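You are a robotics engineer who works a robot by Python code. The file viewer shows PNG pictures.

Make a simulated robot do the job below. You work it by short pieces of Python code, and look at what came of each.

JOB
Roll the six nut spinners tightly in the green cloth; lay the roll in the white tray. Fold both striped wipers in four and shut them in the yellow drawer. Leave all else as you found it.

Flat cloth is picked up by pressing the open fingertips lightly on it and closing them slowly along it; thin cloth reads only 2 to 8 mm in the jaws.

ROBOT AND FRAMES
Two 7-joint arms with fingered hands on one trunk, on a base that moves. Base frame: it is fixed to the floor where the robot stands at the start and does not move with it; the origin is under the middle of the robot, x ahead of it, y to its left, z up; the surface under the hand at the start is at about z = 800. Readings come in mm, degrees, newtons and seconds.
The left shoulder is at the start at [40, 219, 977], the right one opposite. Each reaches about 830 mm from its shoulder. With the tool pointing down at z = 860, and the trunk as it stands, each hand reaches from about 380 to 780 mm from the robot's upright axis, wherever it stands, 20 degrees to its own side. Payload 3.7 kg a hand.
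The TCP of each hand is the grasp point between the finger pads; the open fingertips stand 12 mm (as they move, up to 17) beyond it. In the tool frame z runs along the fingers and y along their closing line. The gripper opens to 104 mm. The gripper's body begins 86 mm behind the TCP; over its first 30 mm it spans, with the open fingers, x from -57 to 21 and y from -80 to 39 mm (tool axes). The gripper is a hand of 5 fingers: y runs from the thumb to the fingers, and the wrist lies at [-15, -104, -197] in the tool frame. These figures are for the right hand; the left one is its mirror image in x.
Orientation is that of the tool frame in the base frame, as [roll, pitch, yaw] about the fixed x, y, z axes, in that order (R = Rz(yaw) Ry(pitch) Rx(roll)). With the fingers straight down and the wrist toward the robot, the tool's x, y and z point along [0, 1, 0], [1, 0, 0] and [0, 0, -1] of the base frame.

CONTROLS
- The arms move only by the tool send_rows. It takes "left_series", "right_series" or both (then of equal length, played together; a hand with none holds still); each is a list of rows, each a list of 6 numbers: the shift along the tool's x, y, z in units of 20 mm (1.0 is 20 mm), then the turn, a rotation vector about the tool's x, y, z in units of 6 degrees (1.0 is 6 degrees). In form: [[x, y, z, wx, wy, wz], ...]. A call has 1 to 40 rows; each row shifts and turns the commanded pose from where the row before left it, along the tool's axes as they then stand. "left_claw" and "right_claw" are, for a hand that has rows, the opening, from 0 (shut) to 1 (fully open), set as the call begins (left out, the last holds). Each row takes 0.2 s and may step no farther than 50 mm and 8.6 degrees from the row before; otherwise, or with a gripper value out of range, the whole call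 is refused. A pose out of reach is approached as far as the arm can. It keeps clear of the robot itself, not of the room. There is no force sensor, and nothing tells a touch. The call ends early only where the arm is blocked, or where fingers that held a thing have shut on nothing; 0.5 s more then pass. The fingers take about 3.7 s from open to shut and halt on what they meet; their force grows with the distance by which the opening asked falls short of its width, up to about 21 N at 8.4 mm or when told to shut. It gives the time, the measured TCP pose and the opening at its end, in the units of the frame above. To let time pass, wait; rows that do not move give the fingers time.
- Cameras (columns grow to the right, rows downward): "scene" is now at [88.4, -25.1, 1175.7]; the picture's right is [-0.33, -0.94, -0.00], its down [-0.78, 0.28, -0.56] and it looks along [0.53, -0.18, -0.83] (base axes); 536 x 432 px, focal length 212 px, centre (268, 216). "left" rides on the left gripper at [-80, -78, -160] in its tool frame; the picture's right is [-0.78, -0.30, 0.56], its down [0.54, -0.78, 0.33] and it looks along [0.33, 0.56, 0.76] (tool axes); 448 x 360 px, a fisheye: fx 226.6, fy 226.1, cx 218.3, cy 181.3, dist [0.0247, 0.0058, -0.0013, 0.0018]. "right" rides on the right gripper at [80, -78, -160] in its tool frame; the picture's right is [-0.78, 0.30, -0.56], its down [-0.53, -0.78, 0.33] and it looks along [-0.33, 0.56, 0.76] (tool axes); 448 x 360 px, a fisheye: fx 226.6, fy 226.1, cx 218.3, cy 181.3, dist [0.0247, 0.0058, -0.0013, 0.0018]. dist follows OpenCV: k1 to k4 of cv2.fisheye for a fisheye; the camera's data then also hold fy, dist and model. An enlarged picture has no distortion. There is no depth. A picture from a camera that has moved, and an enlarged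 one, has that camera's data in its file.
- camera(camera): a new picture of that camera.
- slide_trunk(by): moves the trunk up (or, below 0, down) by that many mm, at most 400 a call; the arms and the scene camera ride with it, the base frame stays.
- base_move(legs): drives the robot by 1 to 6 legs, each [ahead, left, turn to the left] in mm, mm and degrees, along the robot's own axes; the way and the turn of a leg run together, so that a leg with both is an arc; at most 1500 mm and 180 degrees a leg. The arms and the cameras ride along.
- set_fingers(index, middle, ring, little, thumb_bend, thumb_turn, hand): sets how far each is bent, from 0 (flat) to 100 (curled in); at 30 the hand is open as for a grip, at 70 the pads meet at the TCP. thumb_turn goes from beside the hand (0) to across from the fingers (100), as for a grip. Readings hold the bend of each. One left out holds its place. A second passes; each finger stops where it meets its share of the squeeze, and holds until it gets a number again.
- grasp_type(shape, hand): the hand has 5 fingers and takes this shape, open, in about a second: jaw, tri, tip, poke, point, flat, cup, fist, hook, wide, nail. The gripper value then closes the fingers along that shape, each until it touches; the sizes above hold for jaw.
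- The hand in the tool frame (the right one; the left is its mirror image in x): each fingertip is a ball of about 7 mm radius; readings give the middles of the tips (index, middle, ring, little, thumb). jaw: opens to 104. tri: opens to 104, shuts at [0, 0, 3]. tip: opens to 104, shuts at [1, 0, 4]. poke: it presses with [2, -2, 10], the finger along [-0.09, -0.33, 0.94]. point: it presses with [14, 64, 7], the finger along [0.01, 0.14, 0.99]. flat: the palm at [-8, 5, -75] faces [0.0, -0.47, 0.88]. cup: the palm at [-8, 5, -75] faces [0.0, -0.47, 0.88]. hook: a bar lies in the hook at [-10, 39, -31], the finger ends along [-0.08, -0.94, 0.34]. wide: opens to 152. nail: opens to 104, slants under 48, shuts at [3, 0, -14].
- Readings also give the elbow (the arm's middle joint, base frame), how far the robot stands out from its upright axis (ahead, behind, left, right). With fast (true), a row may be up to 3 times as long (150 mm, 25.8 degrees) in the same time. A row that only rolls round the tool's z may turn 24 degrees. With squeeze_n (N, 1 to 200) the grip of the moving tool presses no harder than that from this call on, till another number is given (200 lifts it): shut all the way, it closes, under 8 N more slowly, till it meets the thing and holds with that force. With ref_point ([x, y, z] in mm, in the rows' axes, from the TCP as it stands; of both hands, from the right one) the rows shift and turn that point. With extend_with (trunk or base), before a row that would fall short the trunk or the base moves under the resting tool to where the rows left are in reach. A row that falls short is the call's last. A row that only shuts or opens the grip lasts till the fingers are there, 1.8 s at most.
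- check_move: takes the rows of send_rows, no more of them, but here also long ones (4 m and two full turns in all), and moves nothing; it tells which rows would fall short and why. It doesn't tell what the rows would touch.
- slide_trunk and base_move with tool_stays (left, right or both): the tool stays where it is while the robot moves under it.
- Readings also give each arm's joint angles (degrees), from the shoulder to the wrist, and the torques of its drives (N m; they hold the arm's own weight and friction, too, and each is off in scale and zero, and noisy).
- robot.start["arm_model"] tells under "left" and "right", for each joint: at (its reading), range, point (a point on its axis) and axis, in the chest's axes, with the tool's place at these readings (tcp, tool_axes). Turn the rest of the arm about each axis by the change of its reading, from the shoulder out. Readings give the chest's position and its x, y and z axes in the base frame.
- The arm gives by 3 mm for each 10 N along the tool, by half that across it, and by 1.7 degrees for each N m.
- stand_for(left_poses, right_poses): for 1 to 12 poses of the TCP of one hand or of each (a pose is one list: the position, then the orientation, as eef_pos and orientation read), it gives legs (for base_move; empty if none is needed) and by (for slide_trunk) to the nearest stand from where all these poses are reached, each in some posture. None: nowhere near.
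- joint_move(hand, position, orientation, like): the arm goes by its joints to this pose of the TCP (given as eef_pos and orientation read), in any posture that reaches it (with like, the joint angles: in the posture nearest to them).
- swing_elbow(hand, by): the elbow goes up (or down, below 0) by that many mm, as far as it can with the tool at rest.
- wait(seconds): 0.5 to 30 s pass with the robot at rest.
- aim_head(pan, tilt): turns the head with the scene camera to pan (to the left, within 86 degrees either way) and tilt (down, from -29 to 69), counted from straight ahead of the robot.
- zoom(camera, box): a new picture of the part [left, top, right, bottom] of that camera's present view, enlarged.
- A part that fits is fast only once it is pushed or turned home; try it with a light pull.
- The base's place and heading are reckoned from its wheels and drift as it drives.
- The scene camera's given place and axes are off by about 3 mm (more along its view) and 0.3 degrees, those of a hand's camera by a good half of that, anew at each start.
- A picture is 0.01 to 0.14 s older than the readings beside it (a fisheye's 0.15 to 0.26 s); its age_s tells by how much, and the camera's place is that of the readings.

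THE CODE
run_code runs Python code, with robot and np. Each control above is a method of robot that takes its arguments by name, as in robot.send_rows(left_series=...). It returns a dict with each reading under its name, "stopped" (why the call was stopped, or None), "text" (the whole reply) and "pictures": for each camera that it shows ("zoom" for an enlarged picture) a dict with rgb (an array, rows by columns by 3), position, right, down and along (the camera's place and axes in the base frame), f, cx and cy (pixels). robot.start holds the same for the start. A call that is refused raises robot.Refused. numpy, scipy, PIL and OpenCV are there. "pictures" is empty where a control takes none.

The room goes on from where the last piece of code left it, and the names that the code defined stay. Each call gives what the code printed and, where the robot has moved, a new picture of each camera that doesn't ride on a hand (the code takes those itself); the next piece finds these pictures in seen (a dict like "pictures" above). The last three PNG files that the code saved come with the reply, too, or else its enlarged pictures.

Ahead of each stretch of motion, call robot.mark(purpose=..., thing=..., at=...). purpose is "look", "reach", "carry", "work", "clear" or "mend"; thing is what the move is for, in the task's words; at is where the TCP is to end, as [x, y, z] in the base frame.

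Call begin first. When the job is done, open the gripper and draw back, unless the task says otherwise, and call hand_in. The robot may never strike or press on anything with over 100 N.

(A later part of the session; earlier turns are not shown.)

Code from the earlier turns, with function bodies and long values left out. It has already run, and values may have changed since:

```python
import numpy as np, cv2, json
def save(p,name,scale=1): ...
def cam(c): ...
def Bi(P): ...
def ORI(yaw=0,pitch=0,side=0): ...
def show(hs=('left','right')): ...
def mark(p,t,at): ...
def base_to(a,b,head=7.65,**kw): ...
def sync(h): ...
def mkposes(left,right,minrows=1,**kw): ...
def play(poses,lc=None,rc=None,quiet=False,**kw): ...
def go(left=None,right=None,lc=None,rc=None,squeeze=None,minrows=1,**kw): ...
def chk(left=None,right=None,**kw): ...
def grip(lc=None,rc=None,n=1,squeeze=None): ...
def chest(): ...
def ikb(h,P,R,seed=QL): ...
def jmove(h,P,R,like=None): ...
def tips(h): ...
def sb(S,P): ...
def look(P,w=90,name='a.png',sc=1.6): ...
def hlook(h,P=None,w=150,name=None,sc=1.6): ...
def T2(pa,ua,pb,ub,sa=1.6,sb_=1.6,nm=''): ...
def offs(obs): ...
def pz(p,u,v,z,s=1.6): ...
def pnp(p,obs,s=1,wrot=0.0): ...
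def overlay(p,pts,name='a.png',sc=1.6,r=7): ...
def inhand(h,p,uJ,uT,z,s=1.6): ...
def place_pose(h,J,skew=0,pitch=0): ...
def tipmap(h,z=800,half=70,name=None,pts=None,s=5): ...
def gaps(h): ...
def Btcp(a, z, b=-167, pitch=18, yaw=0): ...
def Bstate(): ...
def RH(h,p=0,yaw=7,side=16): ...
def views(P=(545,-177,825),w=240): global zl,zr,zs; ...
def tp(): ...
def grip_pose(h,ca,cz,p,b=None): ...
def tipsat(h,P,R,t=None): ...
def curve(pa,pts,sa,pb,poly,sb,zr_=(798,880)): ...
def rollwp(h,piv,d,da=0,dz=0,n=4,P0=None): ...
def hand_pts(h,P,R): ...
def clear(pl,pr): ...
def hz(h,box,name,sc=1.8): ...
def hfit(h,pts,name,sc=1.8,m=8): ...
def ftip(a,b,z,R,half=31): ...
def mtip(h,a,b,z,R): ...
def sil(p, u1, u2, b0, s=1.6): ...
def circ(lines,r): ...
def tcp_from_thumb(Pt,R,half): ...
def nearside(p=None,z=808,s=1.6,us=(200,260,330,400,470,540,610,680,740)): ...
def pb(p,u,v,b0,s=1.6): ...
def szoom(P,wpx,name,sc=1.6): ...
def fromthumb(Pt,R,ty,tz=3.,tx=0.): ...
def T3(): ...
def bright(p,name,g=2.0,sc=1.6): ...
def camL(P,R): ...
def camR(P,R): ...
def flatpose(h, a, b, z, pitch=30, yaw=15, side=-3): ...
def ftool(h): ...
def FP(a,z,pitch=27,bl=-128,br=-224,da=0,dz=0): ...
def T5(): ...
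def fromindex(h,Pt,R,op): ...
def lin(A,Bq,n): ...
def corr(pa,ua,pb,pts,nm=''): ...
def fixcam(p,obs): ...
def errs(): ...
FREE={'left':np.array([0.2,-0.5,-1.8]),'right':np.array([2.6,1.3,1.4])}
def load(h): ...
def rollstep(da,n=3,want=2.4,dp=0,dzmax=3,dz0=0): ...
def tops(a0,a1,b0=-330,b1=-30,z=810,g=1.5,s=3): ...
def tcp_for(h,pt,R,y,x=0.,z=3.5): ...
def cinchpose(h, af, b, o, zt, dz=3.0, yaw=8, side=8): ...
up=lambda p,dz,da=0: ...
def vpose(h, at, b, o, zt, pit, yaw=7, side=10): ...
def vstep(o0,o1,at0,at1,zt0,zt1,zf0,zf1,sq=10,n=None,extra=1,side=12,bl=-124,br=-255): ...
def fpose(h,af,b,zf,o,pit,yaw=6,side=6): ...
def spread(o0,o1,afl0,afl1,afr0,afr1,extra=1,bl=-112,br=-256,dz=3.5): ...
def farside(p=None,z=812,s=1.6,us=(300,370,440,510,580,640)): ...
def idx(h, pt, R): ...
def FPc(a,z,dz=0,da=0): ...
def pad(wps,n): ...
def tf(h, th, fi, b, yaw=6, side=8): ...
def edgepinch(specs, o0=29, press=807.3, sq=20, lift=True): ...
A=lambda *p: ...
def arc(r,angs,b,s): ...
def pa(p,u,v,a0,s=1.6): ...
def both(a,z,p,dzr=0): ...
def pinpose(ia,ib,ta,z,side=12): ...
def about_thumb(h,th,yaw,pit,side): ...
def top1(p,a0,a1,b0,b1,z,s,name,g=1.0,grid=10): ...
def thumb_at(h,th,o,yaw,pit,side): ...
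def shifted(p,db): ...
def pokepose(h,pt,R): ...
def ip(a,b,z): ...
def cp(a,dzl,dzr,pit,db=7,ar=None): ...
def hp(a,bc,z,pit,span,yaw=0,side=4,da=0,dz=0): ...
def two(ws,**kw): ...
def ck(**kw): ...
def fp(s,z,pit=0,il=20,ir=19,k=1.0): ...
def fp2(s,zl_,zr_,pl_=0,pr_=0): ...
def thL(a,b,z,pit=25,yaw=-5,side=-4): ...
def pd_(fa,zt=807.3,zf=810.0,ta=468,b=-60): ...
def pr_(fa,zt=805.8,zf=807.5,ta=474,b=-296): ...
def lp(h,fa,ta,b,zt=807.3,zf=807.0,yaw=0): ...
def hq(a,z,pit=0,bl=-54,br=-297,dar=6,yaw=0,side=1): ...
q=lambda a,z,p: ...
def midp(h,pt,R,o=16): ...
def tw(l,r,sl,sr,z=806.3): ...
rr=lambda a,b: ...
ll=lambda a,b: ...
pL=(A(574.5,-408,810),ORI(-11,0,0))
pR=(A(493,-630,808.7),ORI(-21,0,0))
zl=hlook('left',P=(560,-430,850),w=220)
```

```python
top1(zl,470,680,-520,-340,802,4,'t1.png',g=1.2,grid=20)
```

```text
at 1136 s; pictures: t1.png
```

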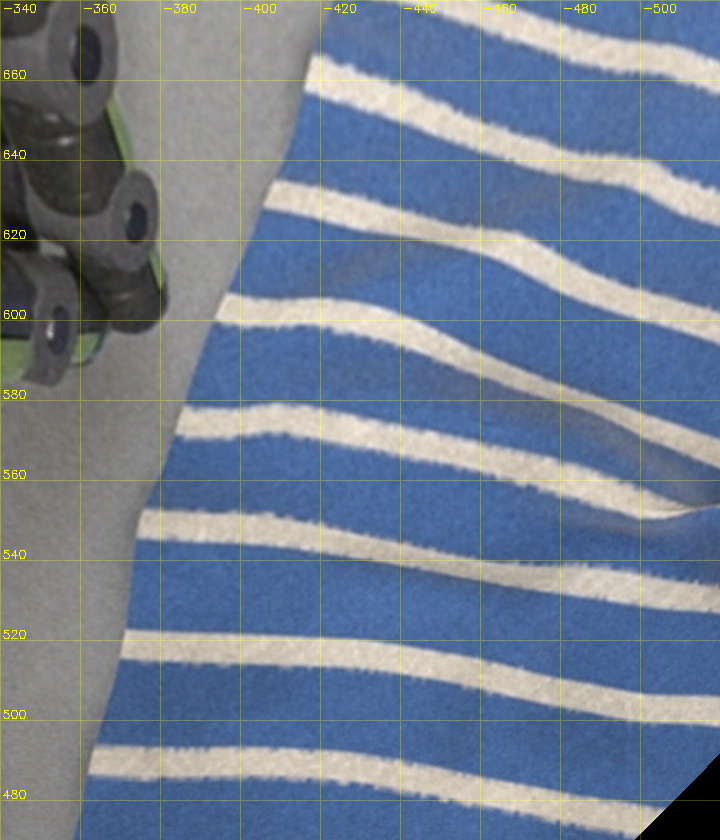

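```python
mark('mend','blue striped wiper',(572,-406,810))
pL=(A(572.5,-406,809.8),ORI(-10,0,0))
go(left=[up(pL,25),pL],lc=42,minrows=9)
print(np.round(tips('left')[[0,1,4]],1),load('left'))
play({'left':[pL]*9},lc=0,squeeze_n=20)
print(gaps('left'),load('left'))
zl=hlook('left',P=(572,-410,812),w=130)
```

```text
left 9 rows -> [ 570.9 -406.2  811.8] [-10.1  -0.   -0.1] err [-1.6 -0.2  2. ] 0.1 open 42.9
[[ 596.6 -419.6  807.4]
 [ 598.8 -401.9  809.4]
 [ 541.5 -401.2  808.6]] [-1.39469577 -0.51509524  1.8       ]
left 9 rows -> [ 571.2 -406.9  812.7] [-10.1  -0.   -0.2] err [-1.3 -0.9  2.9] 0.2 open 0.0
(array([15.4, 13.7]), [[-11.8, 2.2, 3.9], [7.7, 4.1, 3.8], [0.2, -7.4, 4.2]]) [-1.07812867 -1.16300363  2.7       ]
at 1143 s; pictures: scene, l.png
```

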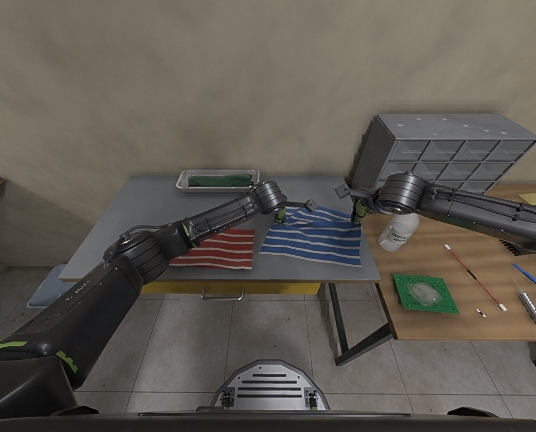

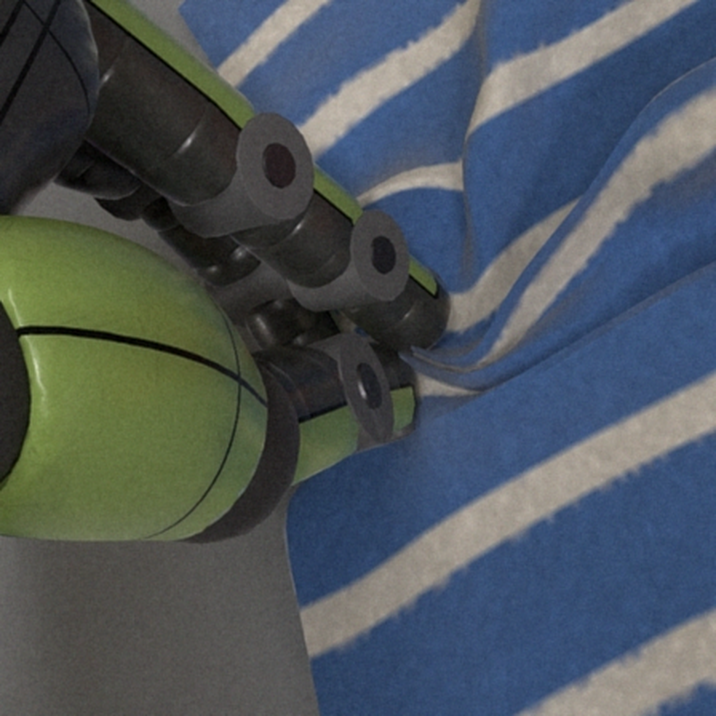

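```python
mark('work','blue striped wiper',(600,-620,985))
qb=lambda a,z,p,bl=-378,br=-620: hq(a,z,p,bl=bl,br=br,dar=0)
go(left=[(A(570,-400,840),ORI(-8,0,0)),(A(570,-384,900),ORI(-4,0,-1)),qb(600,985,0)[0]],right=[(A(530,-620,890),ORI(-8,0,1)),(A(552,-620,915),ORI(-4,0,1)),qb(600,985,0)[1]],minrows=9)
print(gaps('left')[0],gaps('right')[0],load('left'),load('right'))
zl=hlook('left',P=(600,-450,890),w=240); zr=hlook('right',P=(600,-560,890),w=240); zs=look((600,-505,900),170)
```

```text
left 9 rows -> [ 598.3 -378.6  985.2] [-0.1  0.2 -0.7] err [-1.7 -0.6  0.2] 0.4 open 0.0
right 9 rows -> [ 600.4 -619.6  984.5] [0.  0.1 1. ] err [ 0.4  0.4 -0.5] 0.1 open 0.0
[15.4 13.7] [ 8.3 12.8] [-1.47709021e+00 -9.19354529e-01  4.54636329e-14] [ 0.8566598   0.26480811 -0.7       ]
at 1146 s; pictures: scene, l.png, r.png, a.png
```

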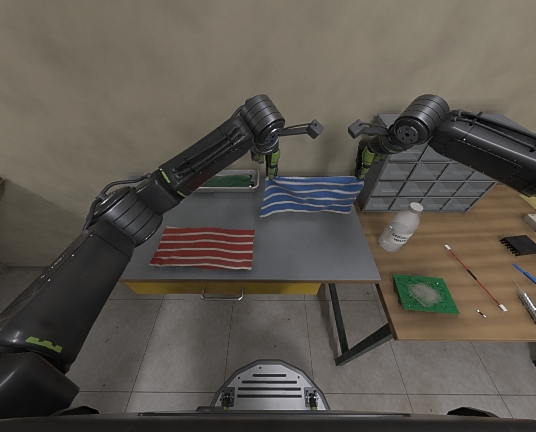

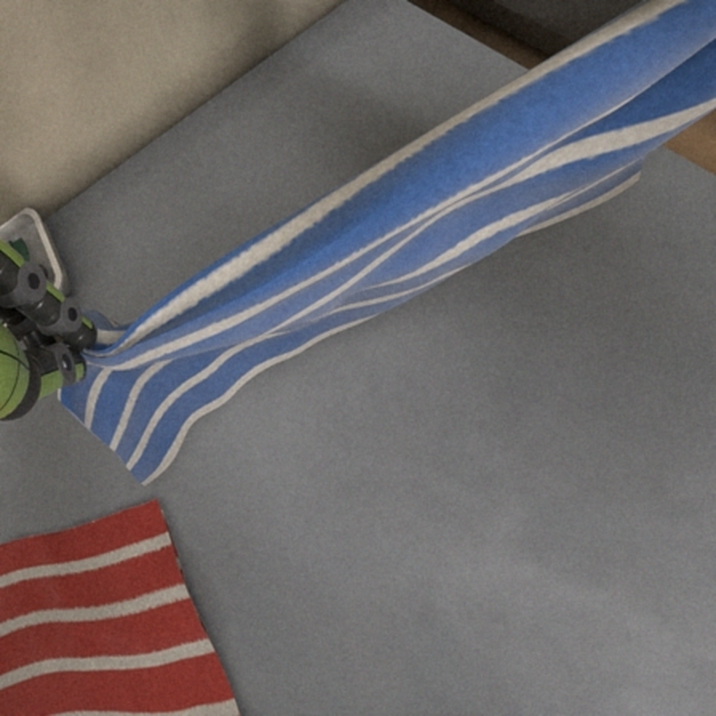

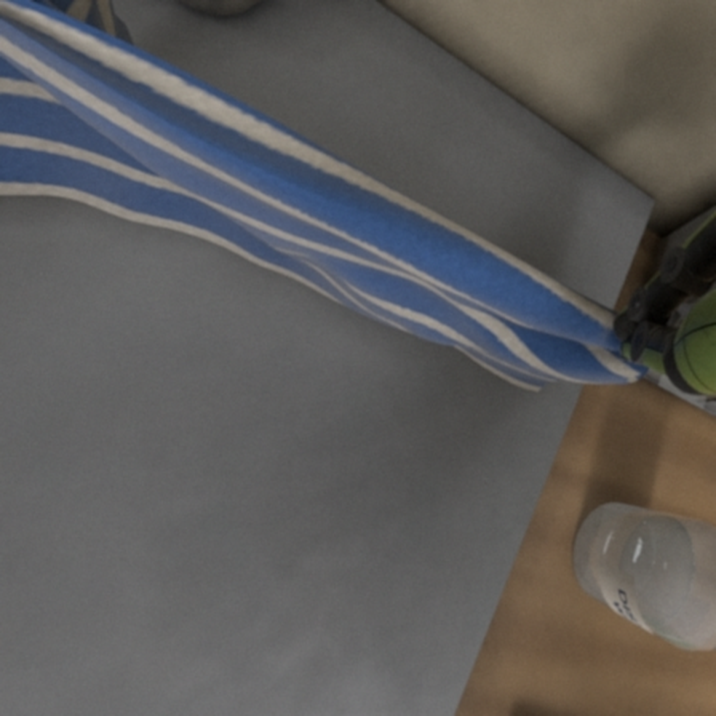

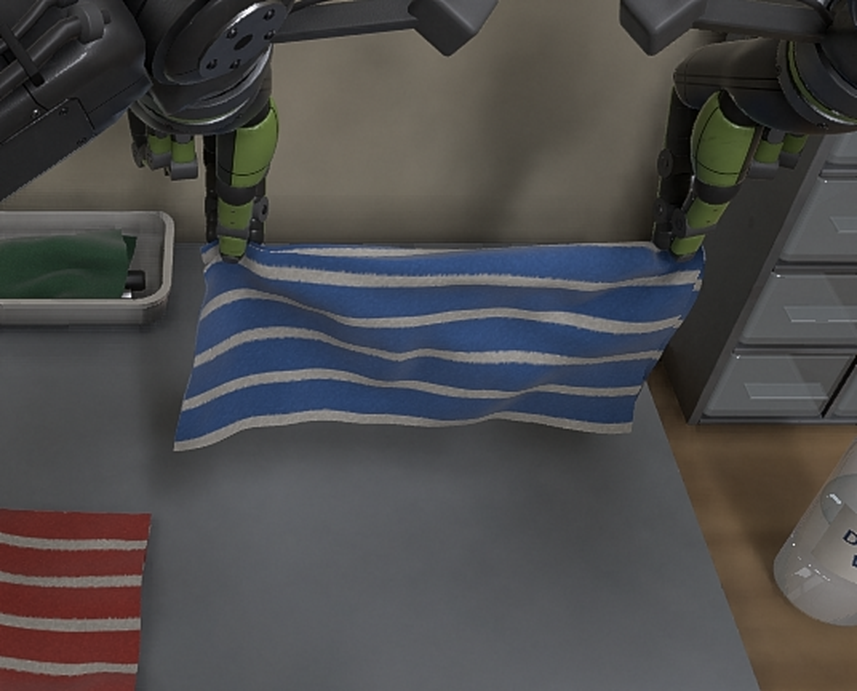

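```python
ws=[qb(660,972,0),qb(662,955,0),qb(640,935,2),qb(585,895,8),qb(500,845,18),qb(450,828,24),qb(418,819,26)]
ck(**two(ws))
mark('work','blue striped wiper',ws[-1][1][0])
go(**two(ws),minrows=20)
print(gaps('left')[0],gaps('right')[0],load('left'),load('right')); show()
zs=look((490,-505,810),130,name='a.png')
top1(zs,380,600,-680,-330,803,2.6,'t1.png',g=1.2,grid=20)
```

```text
9 every row is in reach
left 20 rows -> [ 416.8 -377.5  819.2] [-0.  25.9 -1. ] err [-1.2  0.5  0.2] 0.1 open 0.0
right 20 rows -> [ 417.3 -620.1  818.6] [-0.2 25.7  1.3] err [-0.7 -0.1 -0.4] 0.4 open 0.0
[15.4 12.6] [ 8.3 12.8] [-1.04925763e+00  1.61394375e-01  4.54636329e-14] [-0.23024357 -0.16625482 -0.6       ]
left [ 416.8 -377.5  819.2] [-0.  25.9 -1. ] open 0.0 tri q [ 44.  20. -90. 120. -19. -99.  87.] elb [259. -66. 928.]
right [ 417.3 -620.1  818.6] [-0.2 25.7  1.3] open 0.0 tri q [ 51.  72. -98. 134. -22. -64. 103.] elb [ 140. -889. 1071.]
t 1151.0 base [   9. -372.] 8.0 chest z 1146.3
at 1151 s; pictures: scene, a.png, t1.png
```

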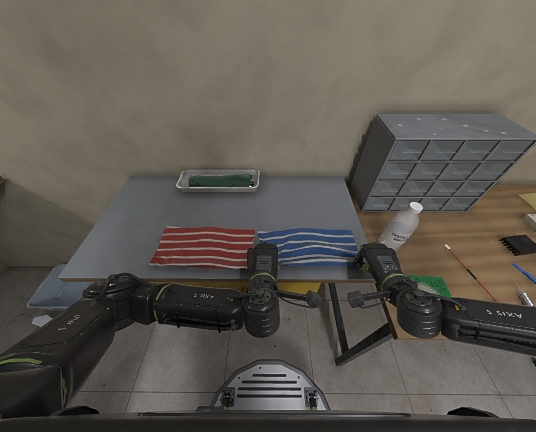

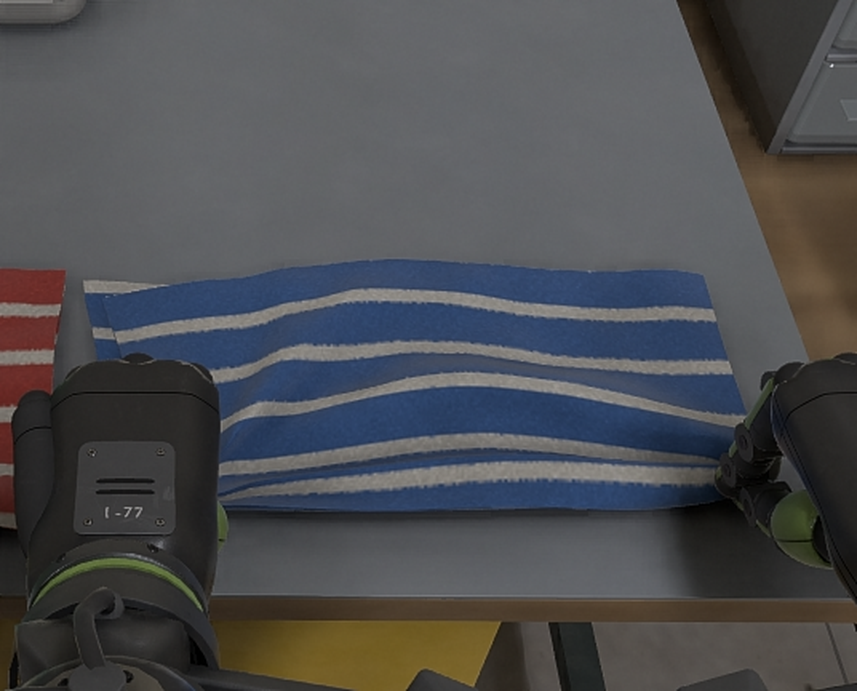

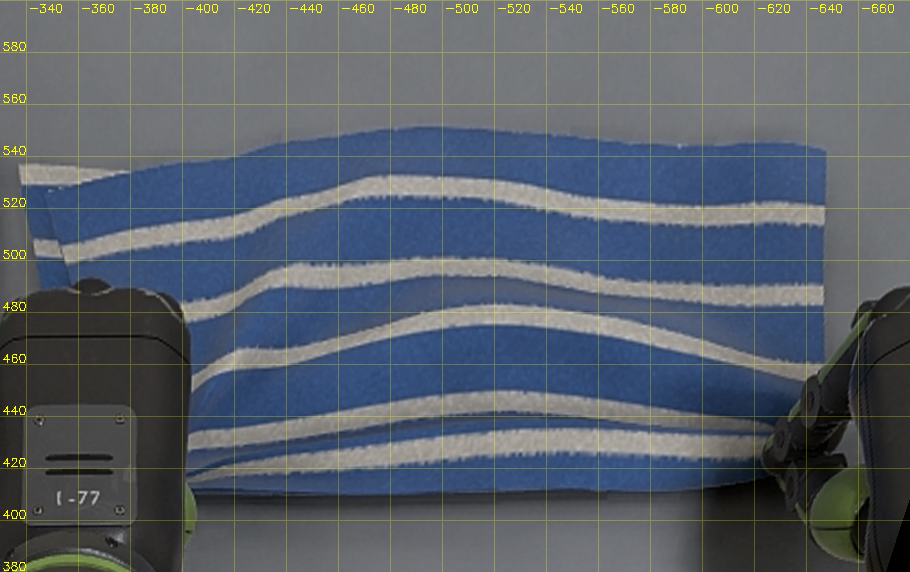

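```python
mark('clear','blue striped wiper',(408,-620,870))
go(**two([qb(420,823,20)]),lc=34,rc=34,minrows=6)
go(**two([qb(408,838,14),qb(406,870,8)]),minrows=4)
zl=hlook('left',P=(460,-450,810),w=220); zr=hlook('right',P=(460,-570,810),w=220); zs=look((490,-505,810),130,name='a.png')
```

```text
left 6 rows -> [ 419.1 -377.4  823.6] [-0.1 20.  -0.6] err [-0.9  0.6  0.6] 0.3 open 35.5
right 6 rows -> [ 419.8 -620.7  822.5] [-0.2 20.2  1.2] err [-0.2 -0.7 -0.5] 0.3 open 34.7
left 4 rows -> [ 404.7 -378.2  871.2] [-0.   8.1 -1. ] err [-1.3 -0.2  1.2] 0.1 open 35.5
right 4 rows -> [ 405.3 -620.6  869.9] [-0.   7.9  1.2] err [-0.7 -0.6 -0.1] 0.2 open 34.7
at 1154 s; pictures: scene, l.png, r.png, a.png
```

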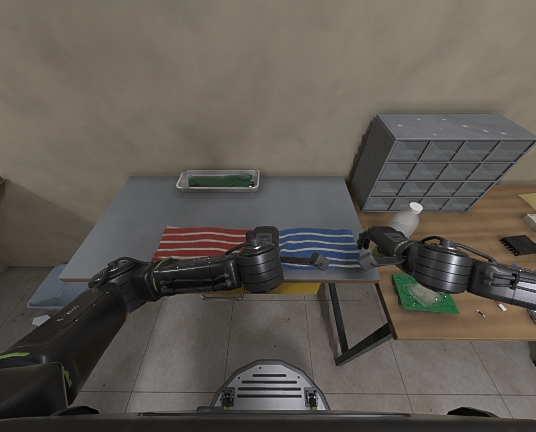

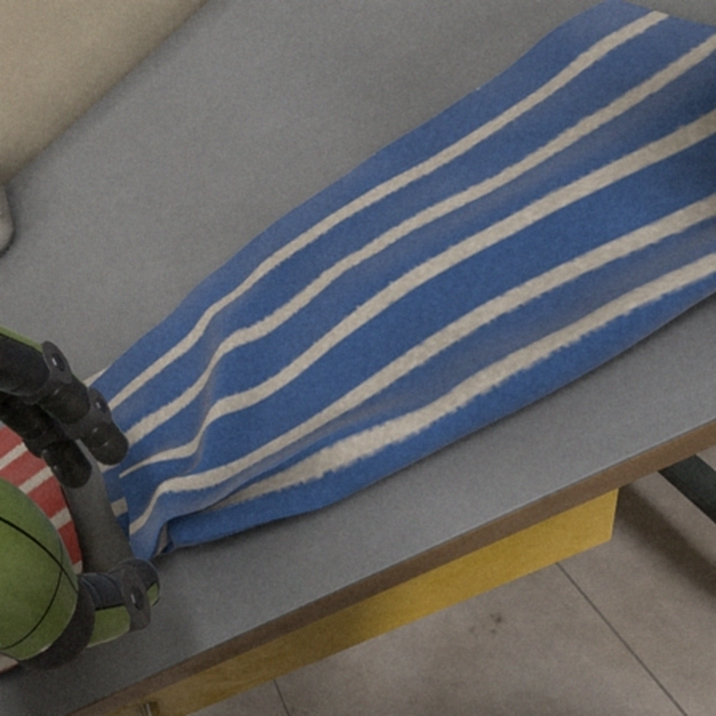

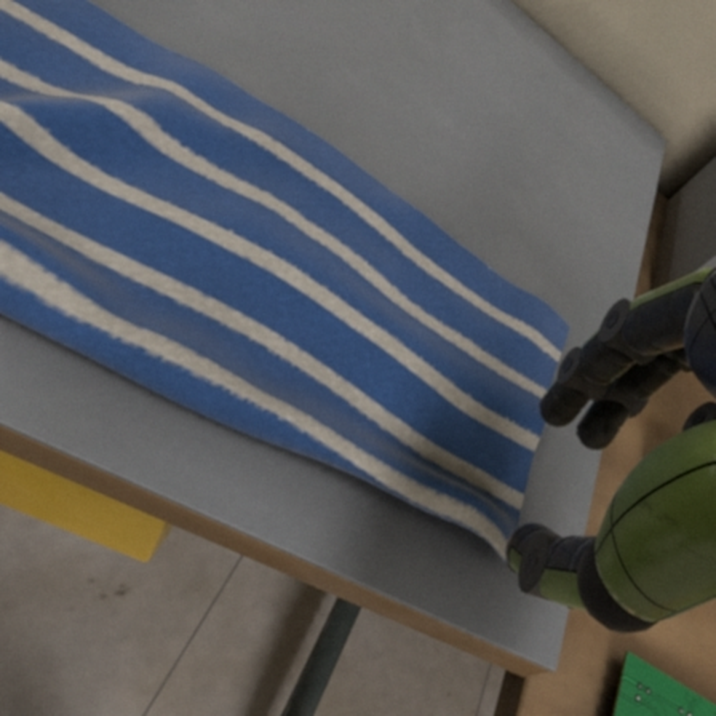

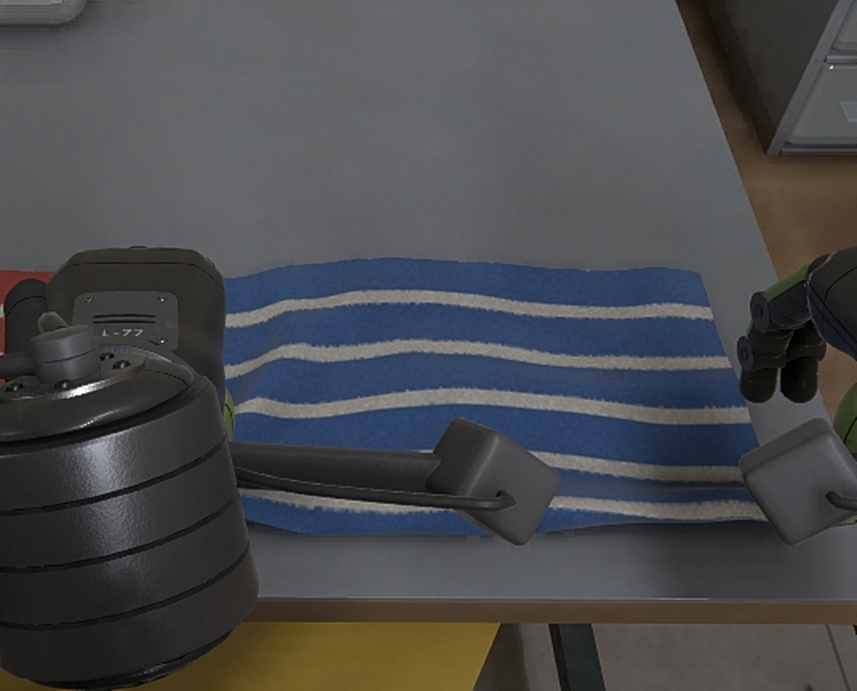

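```python
zl=hlook('left',P=(345,-205,745),w=110); zs=look((345,-205,745),70,name='a.png'); cl_=cam('right'); save(cl_,'r.png',1.6)
```

```text
at 1154 s; pictures: l.png, a.png, r.png
```

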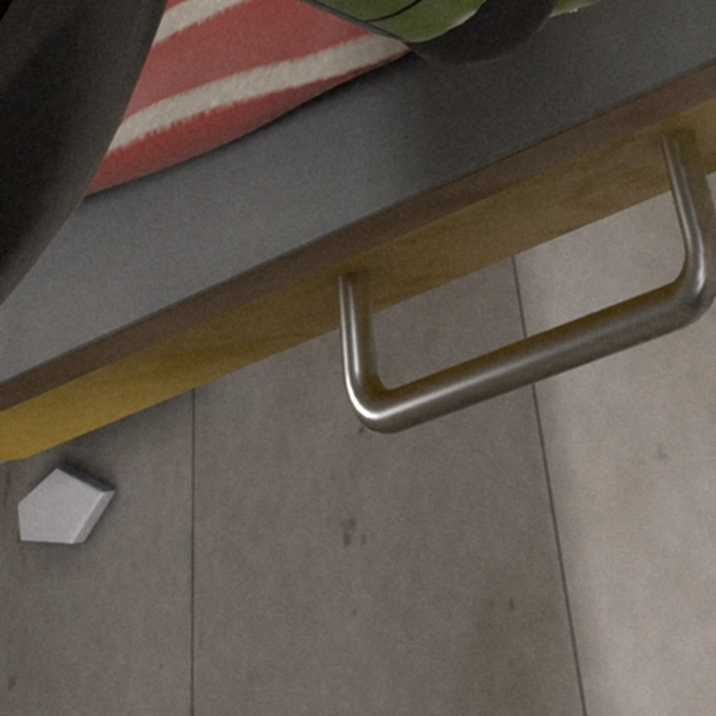

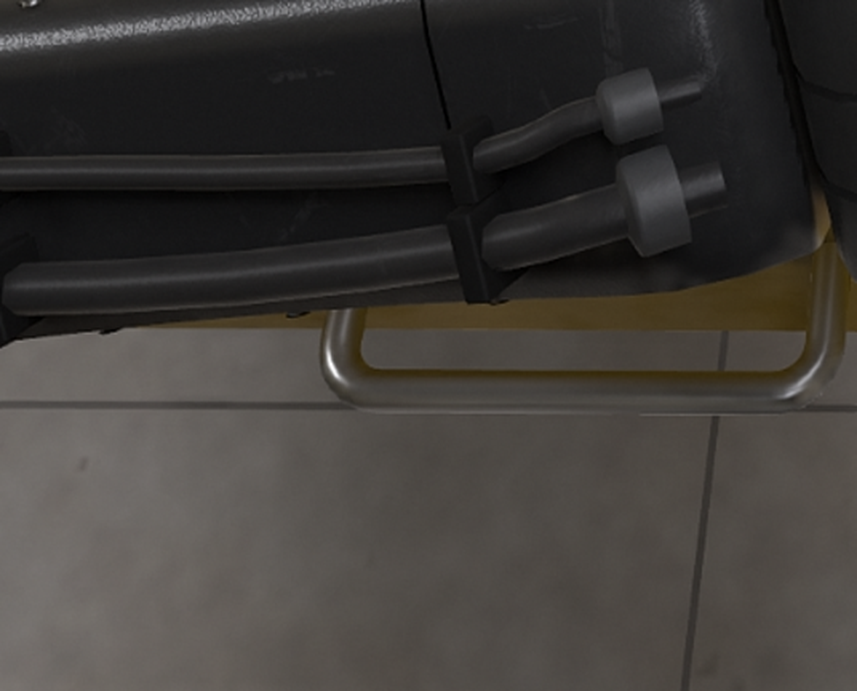

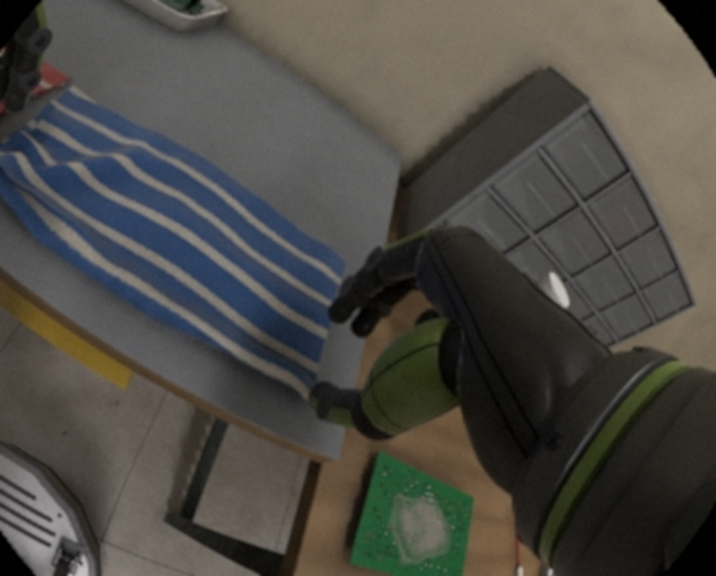

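```python
c1=T2(zs,(352,383),zl,(373,405),nm='bar left bend')
c2=T2(zs,(812,385),zl,(692,298),nm='bar right bend')
for z in (700,720,740): print(z,'post L',pz(zl,353,277,z).round(),'post R',pz(zl,678,138,z).round())
corr(zs,(580,390),zl,[(380,410),(690,302)],'bar mid')
corr(zs,(580,331),zl,[(0,463),(338,330),(660,196)],'front bottom edge')
corr(zs,(200,328),zl,[(0,463),(338,330),(660,196)],'front bottom edge')
for z in (720,740): print('dia',z,np.linalg.norm(pz(zs,580,370,z)-pz(zs,580,411,z)))
print(Bi(zs['position']),Bi(zl['position']))
```

```text
bar left bend [ 349.5 -179.4  720.2] [1.8 1.8]
bar right bend [ 345.5 -293.4  730. ] [1.2 1.2]
700 post L [ 389. -156.  700.] post R [ 388. -284.  700.]
720 post L [ 384. -174.  720.] post R [ 383. -295.  720.]
740 post L [ 378. -193.  740.] post R [ 378. -306.  740.]
bar mid [ 350.  -234.1  709.7] 0.3 [550. 351.]
front bottom edge [ 383.9 -221.2  663.6] 0.5 [580. 230.]
front bottom edge [ 385.1 -117.2  660.3] 0.3 [354. 323.]
dia 720 10.069032339963544
dia 740 9.752843539839104
[ 108.2957996  -375.35725621 1356.9       ] [ 305.44685302 -455.01120863 1019.2       ]
at 1154 s; pictures: none, as the robot has not moved
```

```python
mark('reach','yellow drawer',(420,-300,900))
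L=[(A(420,-270,900),ORI(0,15,0))]; Rr=[(A(410,-560,990),ORI(0,-12,0))]
ck(left=L,right=Rr)
go(left=L,right=Rr,lc=50)
cr_=cam('right'); save(cr_,'r.png',1.6)
zr=hlook('right',P=(100,-372,450),w=220,name='r2.png')
zl2=hlook('left',P=(345,-235,720),w=150)
```

```text
4 every row is in reach
left 4 rows -> [ 418.2 -270.2  901.2] [-0.4 14.9  0.2] err [-1.8 -0.2  1.2] 0.4 open 49.1
right 4 rows -> [ 410.2 -560.5  990.4] [  0.2 -11.8   0.1] err [ 0.2 -0.5  0.4] 0.3 open 34.7
at 1155 s; pictures: scene, r.png, r2.png, l.png
```

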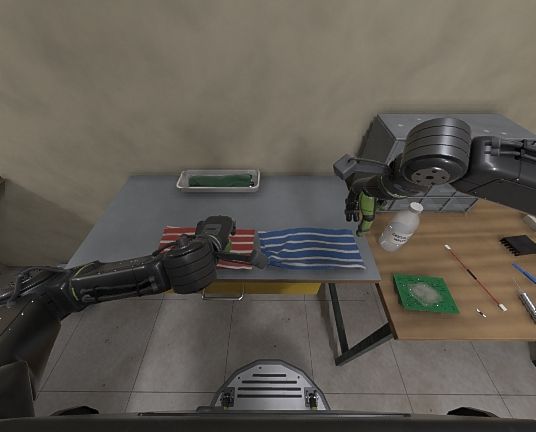

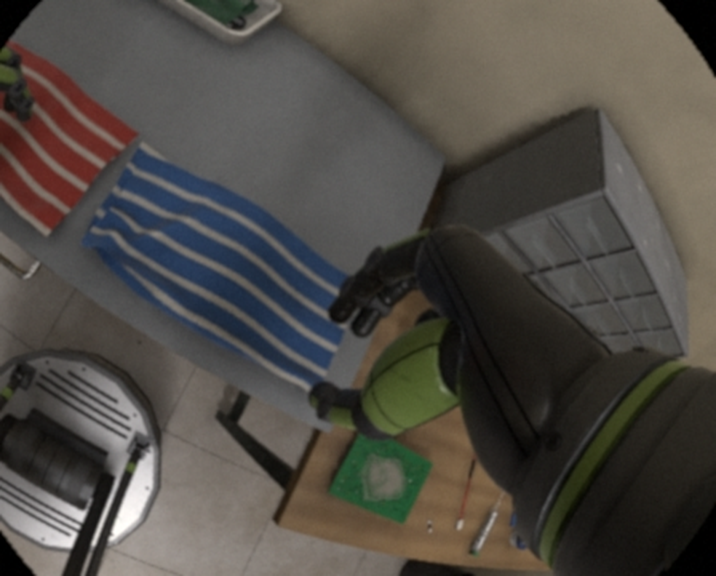

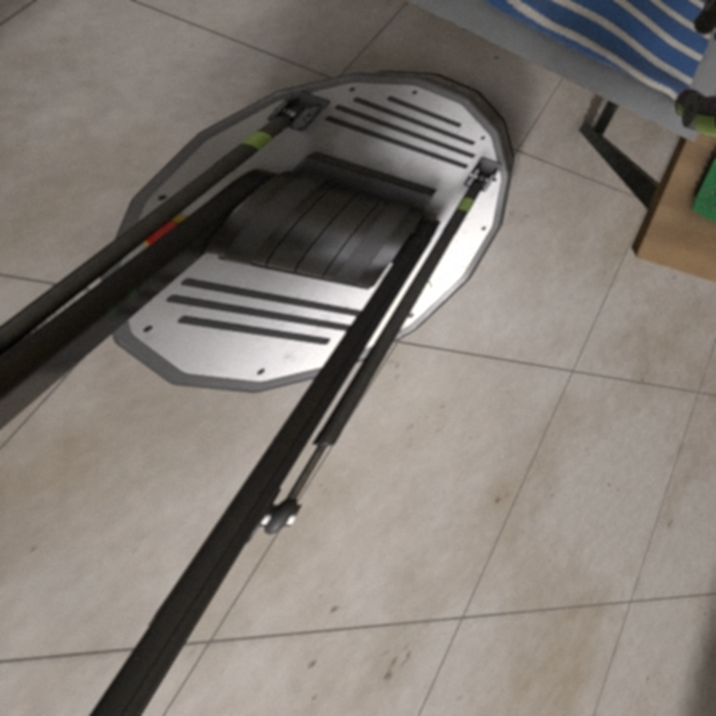

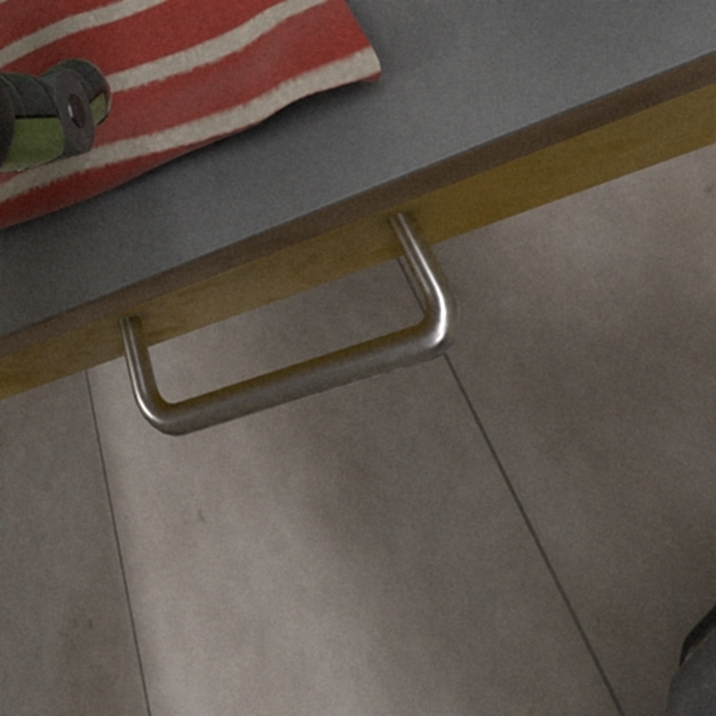

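```python
T2(zl,(353,277),zl2,(131,318),nm='post L'); T2(zl,(678,138),zl2,(401,215),nm='post R')
T2(zl,(373,405),zl2,(163,415),nm='bend L'); T2(zl,(692,298),zl2,(437,333),nm='bend R')
T2(zs,(352,383),zl2,(163,415),nm='bend L s'); T2(zs,(812,385),zl2,(437,333),nm='bend R s')
corr(zs,(580,390),zl2,[(180,419),(425,342)],'bar mid')
S=cam('scene')
for z in (660,):
    print(pz(S,319*1.6,294*1.6,z),pz(S,136*1.6,293*1.6,z))
```

```text
post L [ 380.4 -187.6  734.3] [0.4 0.4]
post R [ 381.1 -299.6  729. ] [0.6 0.6]
bend L [ 348.9 -191.4  734.6] [0. 0.]
bend R [ 347.1 -292.6  730. ] [0.6 0.6]
bend L s [ 353.7 -175.3  704.1] [0.1 0.1]
bend R s [ 349.2 -291.3  717.7] [1.1 1.1]
bar mid [ 348.8 -234.5  714.2] 0.4 [290. 384.]
[ 385.99587271 -541.32010745  660.        ] [385.41274502  67.67263461 660.        ]
at 1155 s; pictures: none, as the robot has not moved
```

```python
mark('reach','yellow drawer',(348,-240,728))
r=base_to(-80,-452); print(r['stopped']); sync('left'); sync('right'); show()
RH=ORI(0,58,0); zt=RH[:,2]; print(zt)
bar=A(348,-240,729)
pg=(bar+zt*6,RH)
L=[(A(300,-280,830),ORI(0,40,0)),(bar-zt*55,RH),pg]
ck(left=L)
ck(left=L+[(pg[0]+A(-280,0,0),RH)])
```

```text
None
left [ 332.4 -351.7  900.6] [-0.7 14.9  0.2] open 49.1 tri q [  49.   38.  -69.  139.   10. -101.   75.] elb [163. -54. 980.]
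right [ 322.6 -642.   990.3] [ -0.1 -11.8   0.1] open 34.7 tri q [ 92.  56. -79. 128.  74. -91.  71.] elb [ 154. -926. 1156.]
t 1157.1 base [ -78.2 -454.2] 7.7 chest z 1146.7
[ 0.8480481   0.         -0.52991926]
7 every row is in reach
13 every row is in reach
at 1157 s; pictures: scene
```

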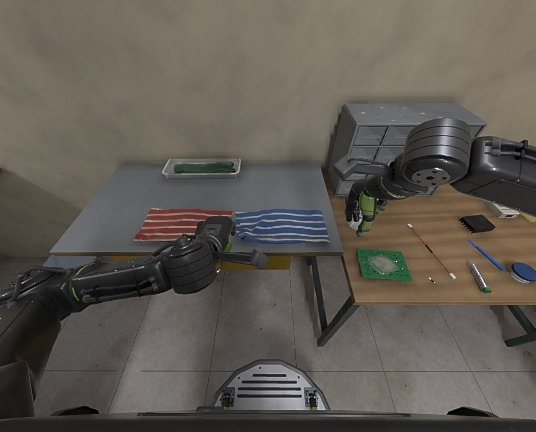

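```python
RH=ORI(0,64,0); zt=RH[:,2]
L=[(A(295,-290,830),ORI(0,42,0)),(bar-zt*45,RH)]
go(left=L,lc=34)
show()
zl3=hlook('left',P=(348,-240,729),w=170); zs=look((345,-235,735),90,name='a.png')
```

```text
left 7 rows -> [ 307.7 -239.4  748.4] [-0.1 64.   0.2] err [ 0.1  0.6 -0.3] 0.2 open 34.3
left [ 307.7 -239.4  748.4] [-0.1 64.   0.2] open 34.3 tri q [ 20.  49. -94. 100. -84. -88. 129.] elb [ 35.  -9. 935.]
right [ 322.6 -641.   990.1] [ -0.1 -11.8   0.1] open 34.7 tri q [ 92.  56. -79. 128.  74. -91.  71.] elb [ 154. -926. 1156.]
t 1159.4 base [ -78.2 -454.1] 7.7 chest z 1145.8
at 1159 s; pictures: scene, l.png, a.png
```

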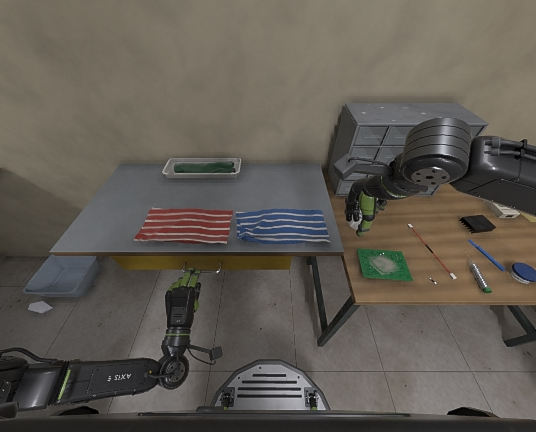

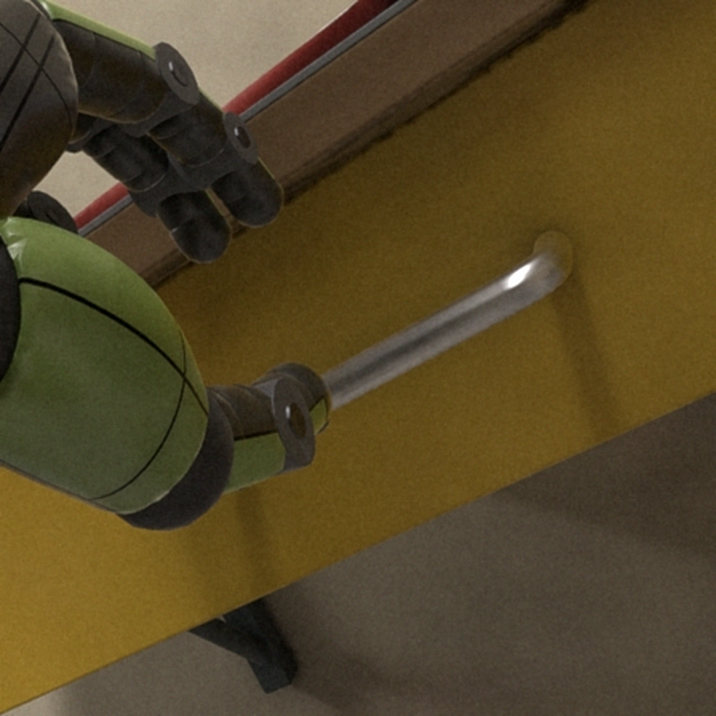

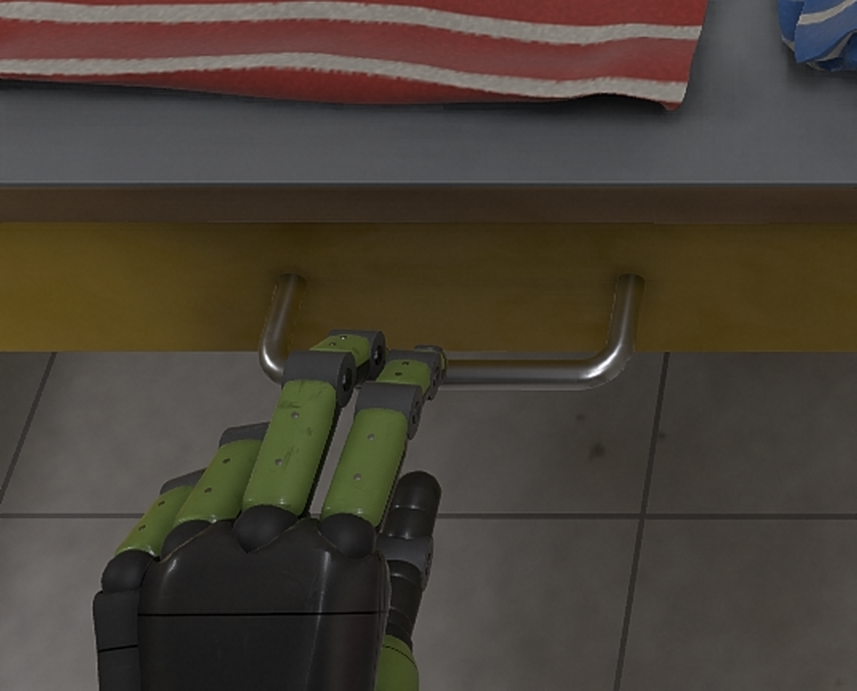

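```python
T2(zl3,(545,270),zs,(612,368),nm='bend R'); T2(zl3,(553,248),zs,(630,277),nm='post R')
corr(zs,(500,374),zl3,[(335,390),(520,286)],'bar')
print([pa(zl3,u,v,347.5).round(1) for u,v in [(335,390),(430,337),(520,286)]])
print('front bottom',pa(zl3,400,533,381).round(),'table under edge',pa(zl3,430,110,370).round(),'top edge',pa(zl3,330,53,370).round())
```

```text
bend R [ 350.4 -293.7  716.2] [1.4 1.4]
post R [ 386.  -294.7  715.5] [1.8 1.8]
bar [ 348.7 -254.   715.1] 0.3 [409. 348.]
[array([ 347.5, -230.3,  714.8]), array([ 347.5, -261.2,  715.3]), array([ 347.5, -288.1,  715.8])]
front bottom [ 381. -211.  663.] table under edge [ 370. -291.  767.] top edge [ 370. -276.  798.]
at 1159 s; pictures: none, as the robot has not moved
```

```python
bar=A(348.5,-240,715.3); pg=(bar+zt*4-FREE['left'],RH)
go(left=[(bar-zt*25,RH),pg],minrows=4)
print(np.round(tips('left')[[0,1,4]],1),load('left'))
mark('work','yellow drawer',pg[0]+A(-280,0,0))
play({'left':[pg]*6},lc=0,squeeze_n=21)
print(gaps('left'),load('left'))
go(left=[(pg[0]+A(-25,0,0),RH)],minrows=4)
print(gaps('left')[0],load('left'))
zl3=hlook('left',P=(325,-240,715),w=170); zs=look((325,-235,735),90,name='a.png')
```

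```text
left 4 rows -> [ 353.1 -240.6  713.4] [-0.2 64.   0.2] err [ 0.8 -0.3  0.1] 0.1 open 34.3
[[ 368.1 -250.2  733.3]
 [ 366.9 -231.9  733.1]
 [ 344.7 -239.4  690.8]] [ 1.01219098 -0.64795294 -0.14651541]
left 6 rows -> [ 354.6 -240.1  710.9] [-0.2 63.7  0.2] err [ 2.3  0.2 -2.4] 0.3 open 0.0
(array([12.6, 10.2]), [[-7.9, 4.8, 2.8], [8.7, 0.8, 2.7], [0.2, -4.8, 2.1]]) [ 2.49291556 -0.14055299 -2.64651541]
left 4 rows -> [ 329.7 -240.   711.1] [-0.3 63.7  0.5] err [ 2.4  0.3 -2.2] 0.4 open 0.0
[11.4 11. ] [ 2.58676352 -0.02397512 -2.44651541]
at 1165 s; pictures: scene, l.png, a.png
```

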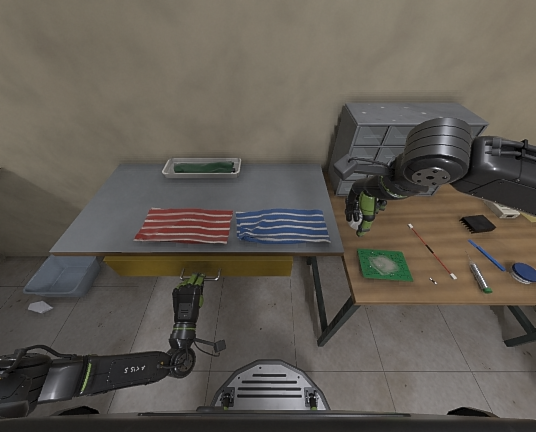

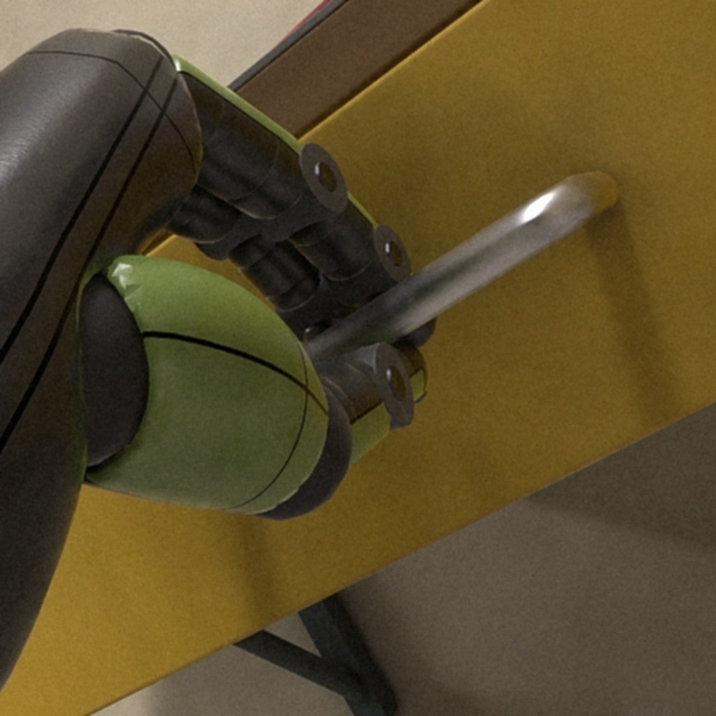

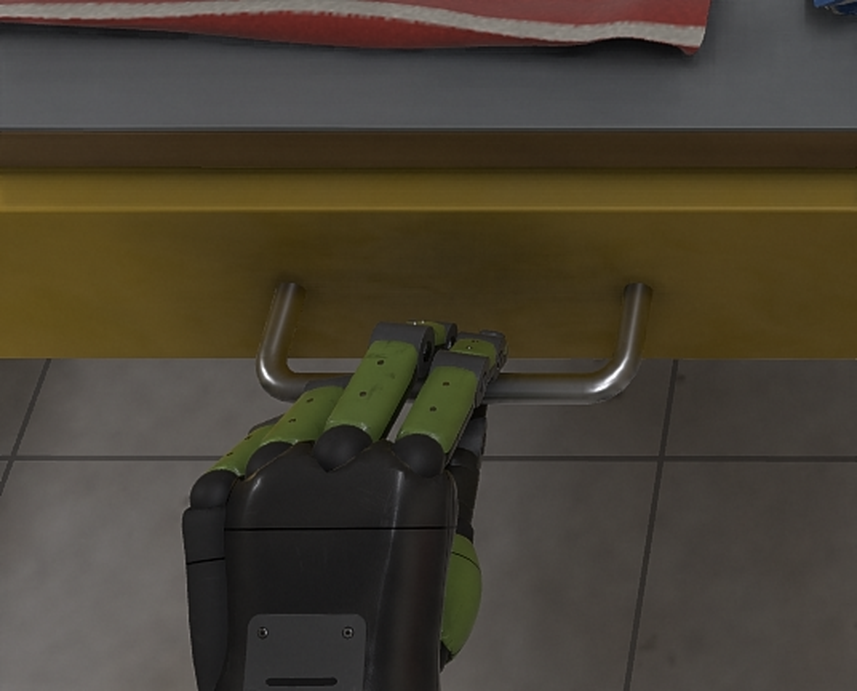

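```python
dz=A(1,0,-1)
go(left=[(pg[0]+dz+A(-200,0,0),RH)],minrows=7)
print(gaps('left')[0],load('left'))
d=200
if load('left')[0]<4:
    for d in (230,255,280,300):
        go(left=[(pg[0]+dz+A(-d,0,0),RH)],minrows=2)
        print(d,gaps('left')[0],load('left'))
        if load('left')[0]>4.0: break
show()
zs=look((250,-237,720),250,name='a.png')
```

```text
left 7 rows -> [ 155.4 -240.   711.3] [ 0.2 63.9  0. ] err [ 2.1  0.3 -1. ] 0.3 open 0.0
[13.  10.5] [ 2.3354221  -0.02743409 -1.24651541]
left 2 rows -> [ 125.3 -240.1  711.6] [ 0.2 64.   0. ] err [ 2.   0.2 -0.7] 0.2 open 0.0
230 [13.  10.5] [ 2.15574216 -0.11061504 -0.94651541]
left 2 rows -> [ 100.5 -240.1  711.5] [ 0.2 64.   0. ] err [ 2.2  0.2 -0.8] 0.2 open 0.0
255 [13.  10.5] [ 2.43449794 -0.11977141 -1.04651541]
left 2 rows -> [  74.5 -239.9  711.4] [ 0.4 64.   0. ] err [ 1.2  0.4 -0.9] 0.4 open 0.0
280 [13.  10.5] [ 1.43813617  0.14323993 -1.14651541]
left 2 rows -> [  56.4 -239.9  711.3] [-0.1 64.   0. ] err [ 3.1  0.4 -1. ] 0.1 open 0.0
300 [11.6 10.6] [ 3.26553737  0.06167466 -1.24651541]
left [  56.4 -239.9  711.3] [-0.1 64.   0. ] open 0.0 tri q [ -24.   44.  -79.   90. -115. -103.  133.] elb [-133.  -30.  922.]
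right [ 322.2 -640.9  990.5] [ -0.1 -11.8   0.1] open 34.7 tri q [ 92.  56. -79. 128.  74. -91.  71.] elb [ 154. -926. 1156.]
t 1169.6 base [ -78.1 -454.2] 7.7 chest z 1146.5
at 1170 s; pictures: scene, a.png
```

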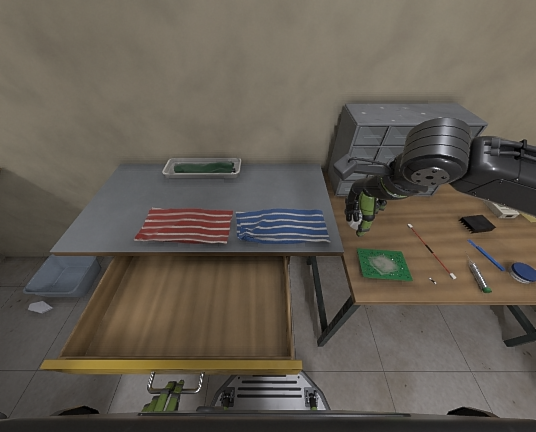

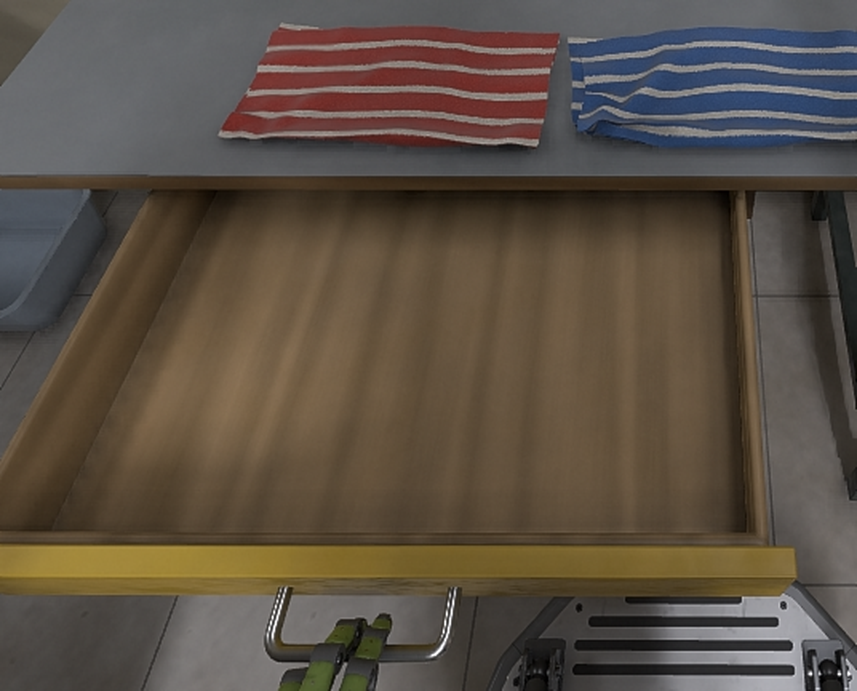

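```python
for z in (670,680,690): print(z,'floor L',pz(zs,130,365,z).round(),'floor R',pz(zs,735,365,z).round())
for z in (745,755,765): print(z,'top L in',pz(zs,70,365,z).round(),'top R in',pz(zs,745,365,z).round(),'front in',pz(zs,400,534,z).round(),'front panel',pz(zs,400,547,z).round(),pz(zs,400,578,z).round())
zb2=look((478,-495,805),120,name='b.png')
top1(zb2,380,580,-670,-320,804,2.7,'t1.png',g=1.2,grid=20)
zb3=look((478,-177,805),120,name='a.png')
top1(zb3,380,580,-350,0,804,2.7,'t2.png',g=1.2,grid=20)
```

```text
670 floor L [251.  50. 670.] floor R [ 252. -504.  670.]
680 floor L [248.  43. 680.] floor R [ 249. -503.  680.]
690 floor L [244.  35. 690.] floor R [ 246. -502.  690.]
745 top L in [226.  44. 745.] top R in [ 227. -506.  745.] front in [ 111. -255.  745.] front panel [ 103. -257.  745.] [  85. -262.  745.]
755 top L in [223.  36. 755.] top R in [ 224. -505.  755.] front in [ 109. -258.  755.] front panel [ 102. -260.  755.] [  84. -265.  755.]
765 top L in [219.  28. 765.] top R in [ 220. -505.  765.] front in [ 108. -262.  765.] front panel [ 100. -264.  765.] [  83. -268.  765.]
at 1170 s; pictures: t1.png, a.png, t2.png
```

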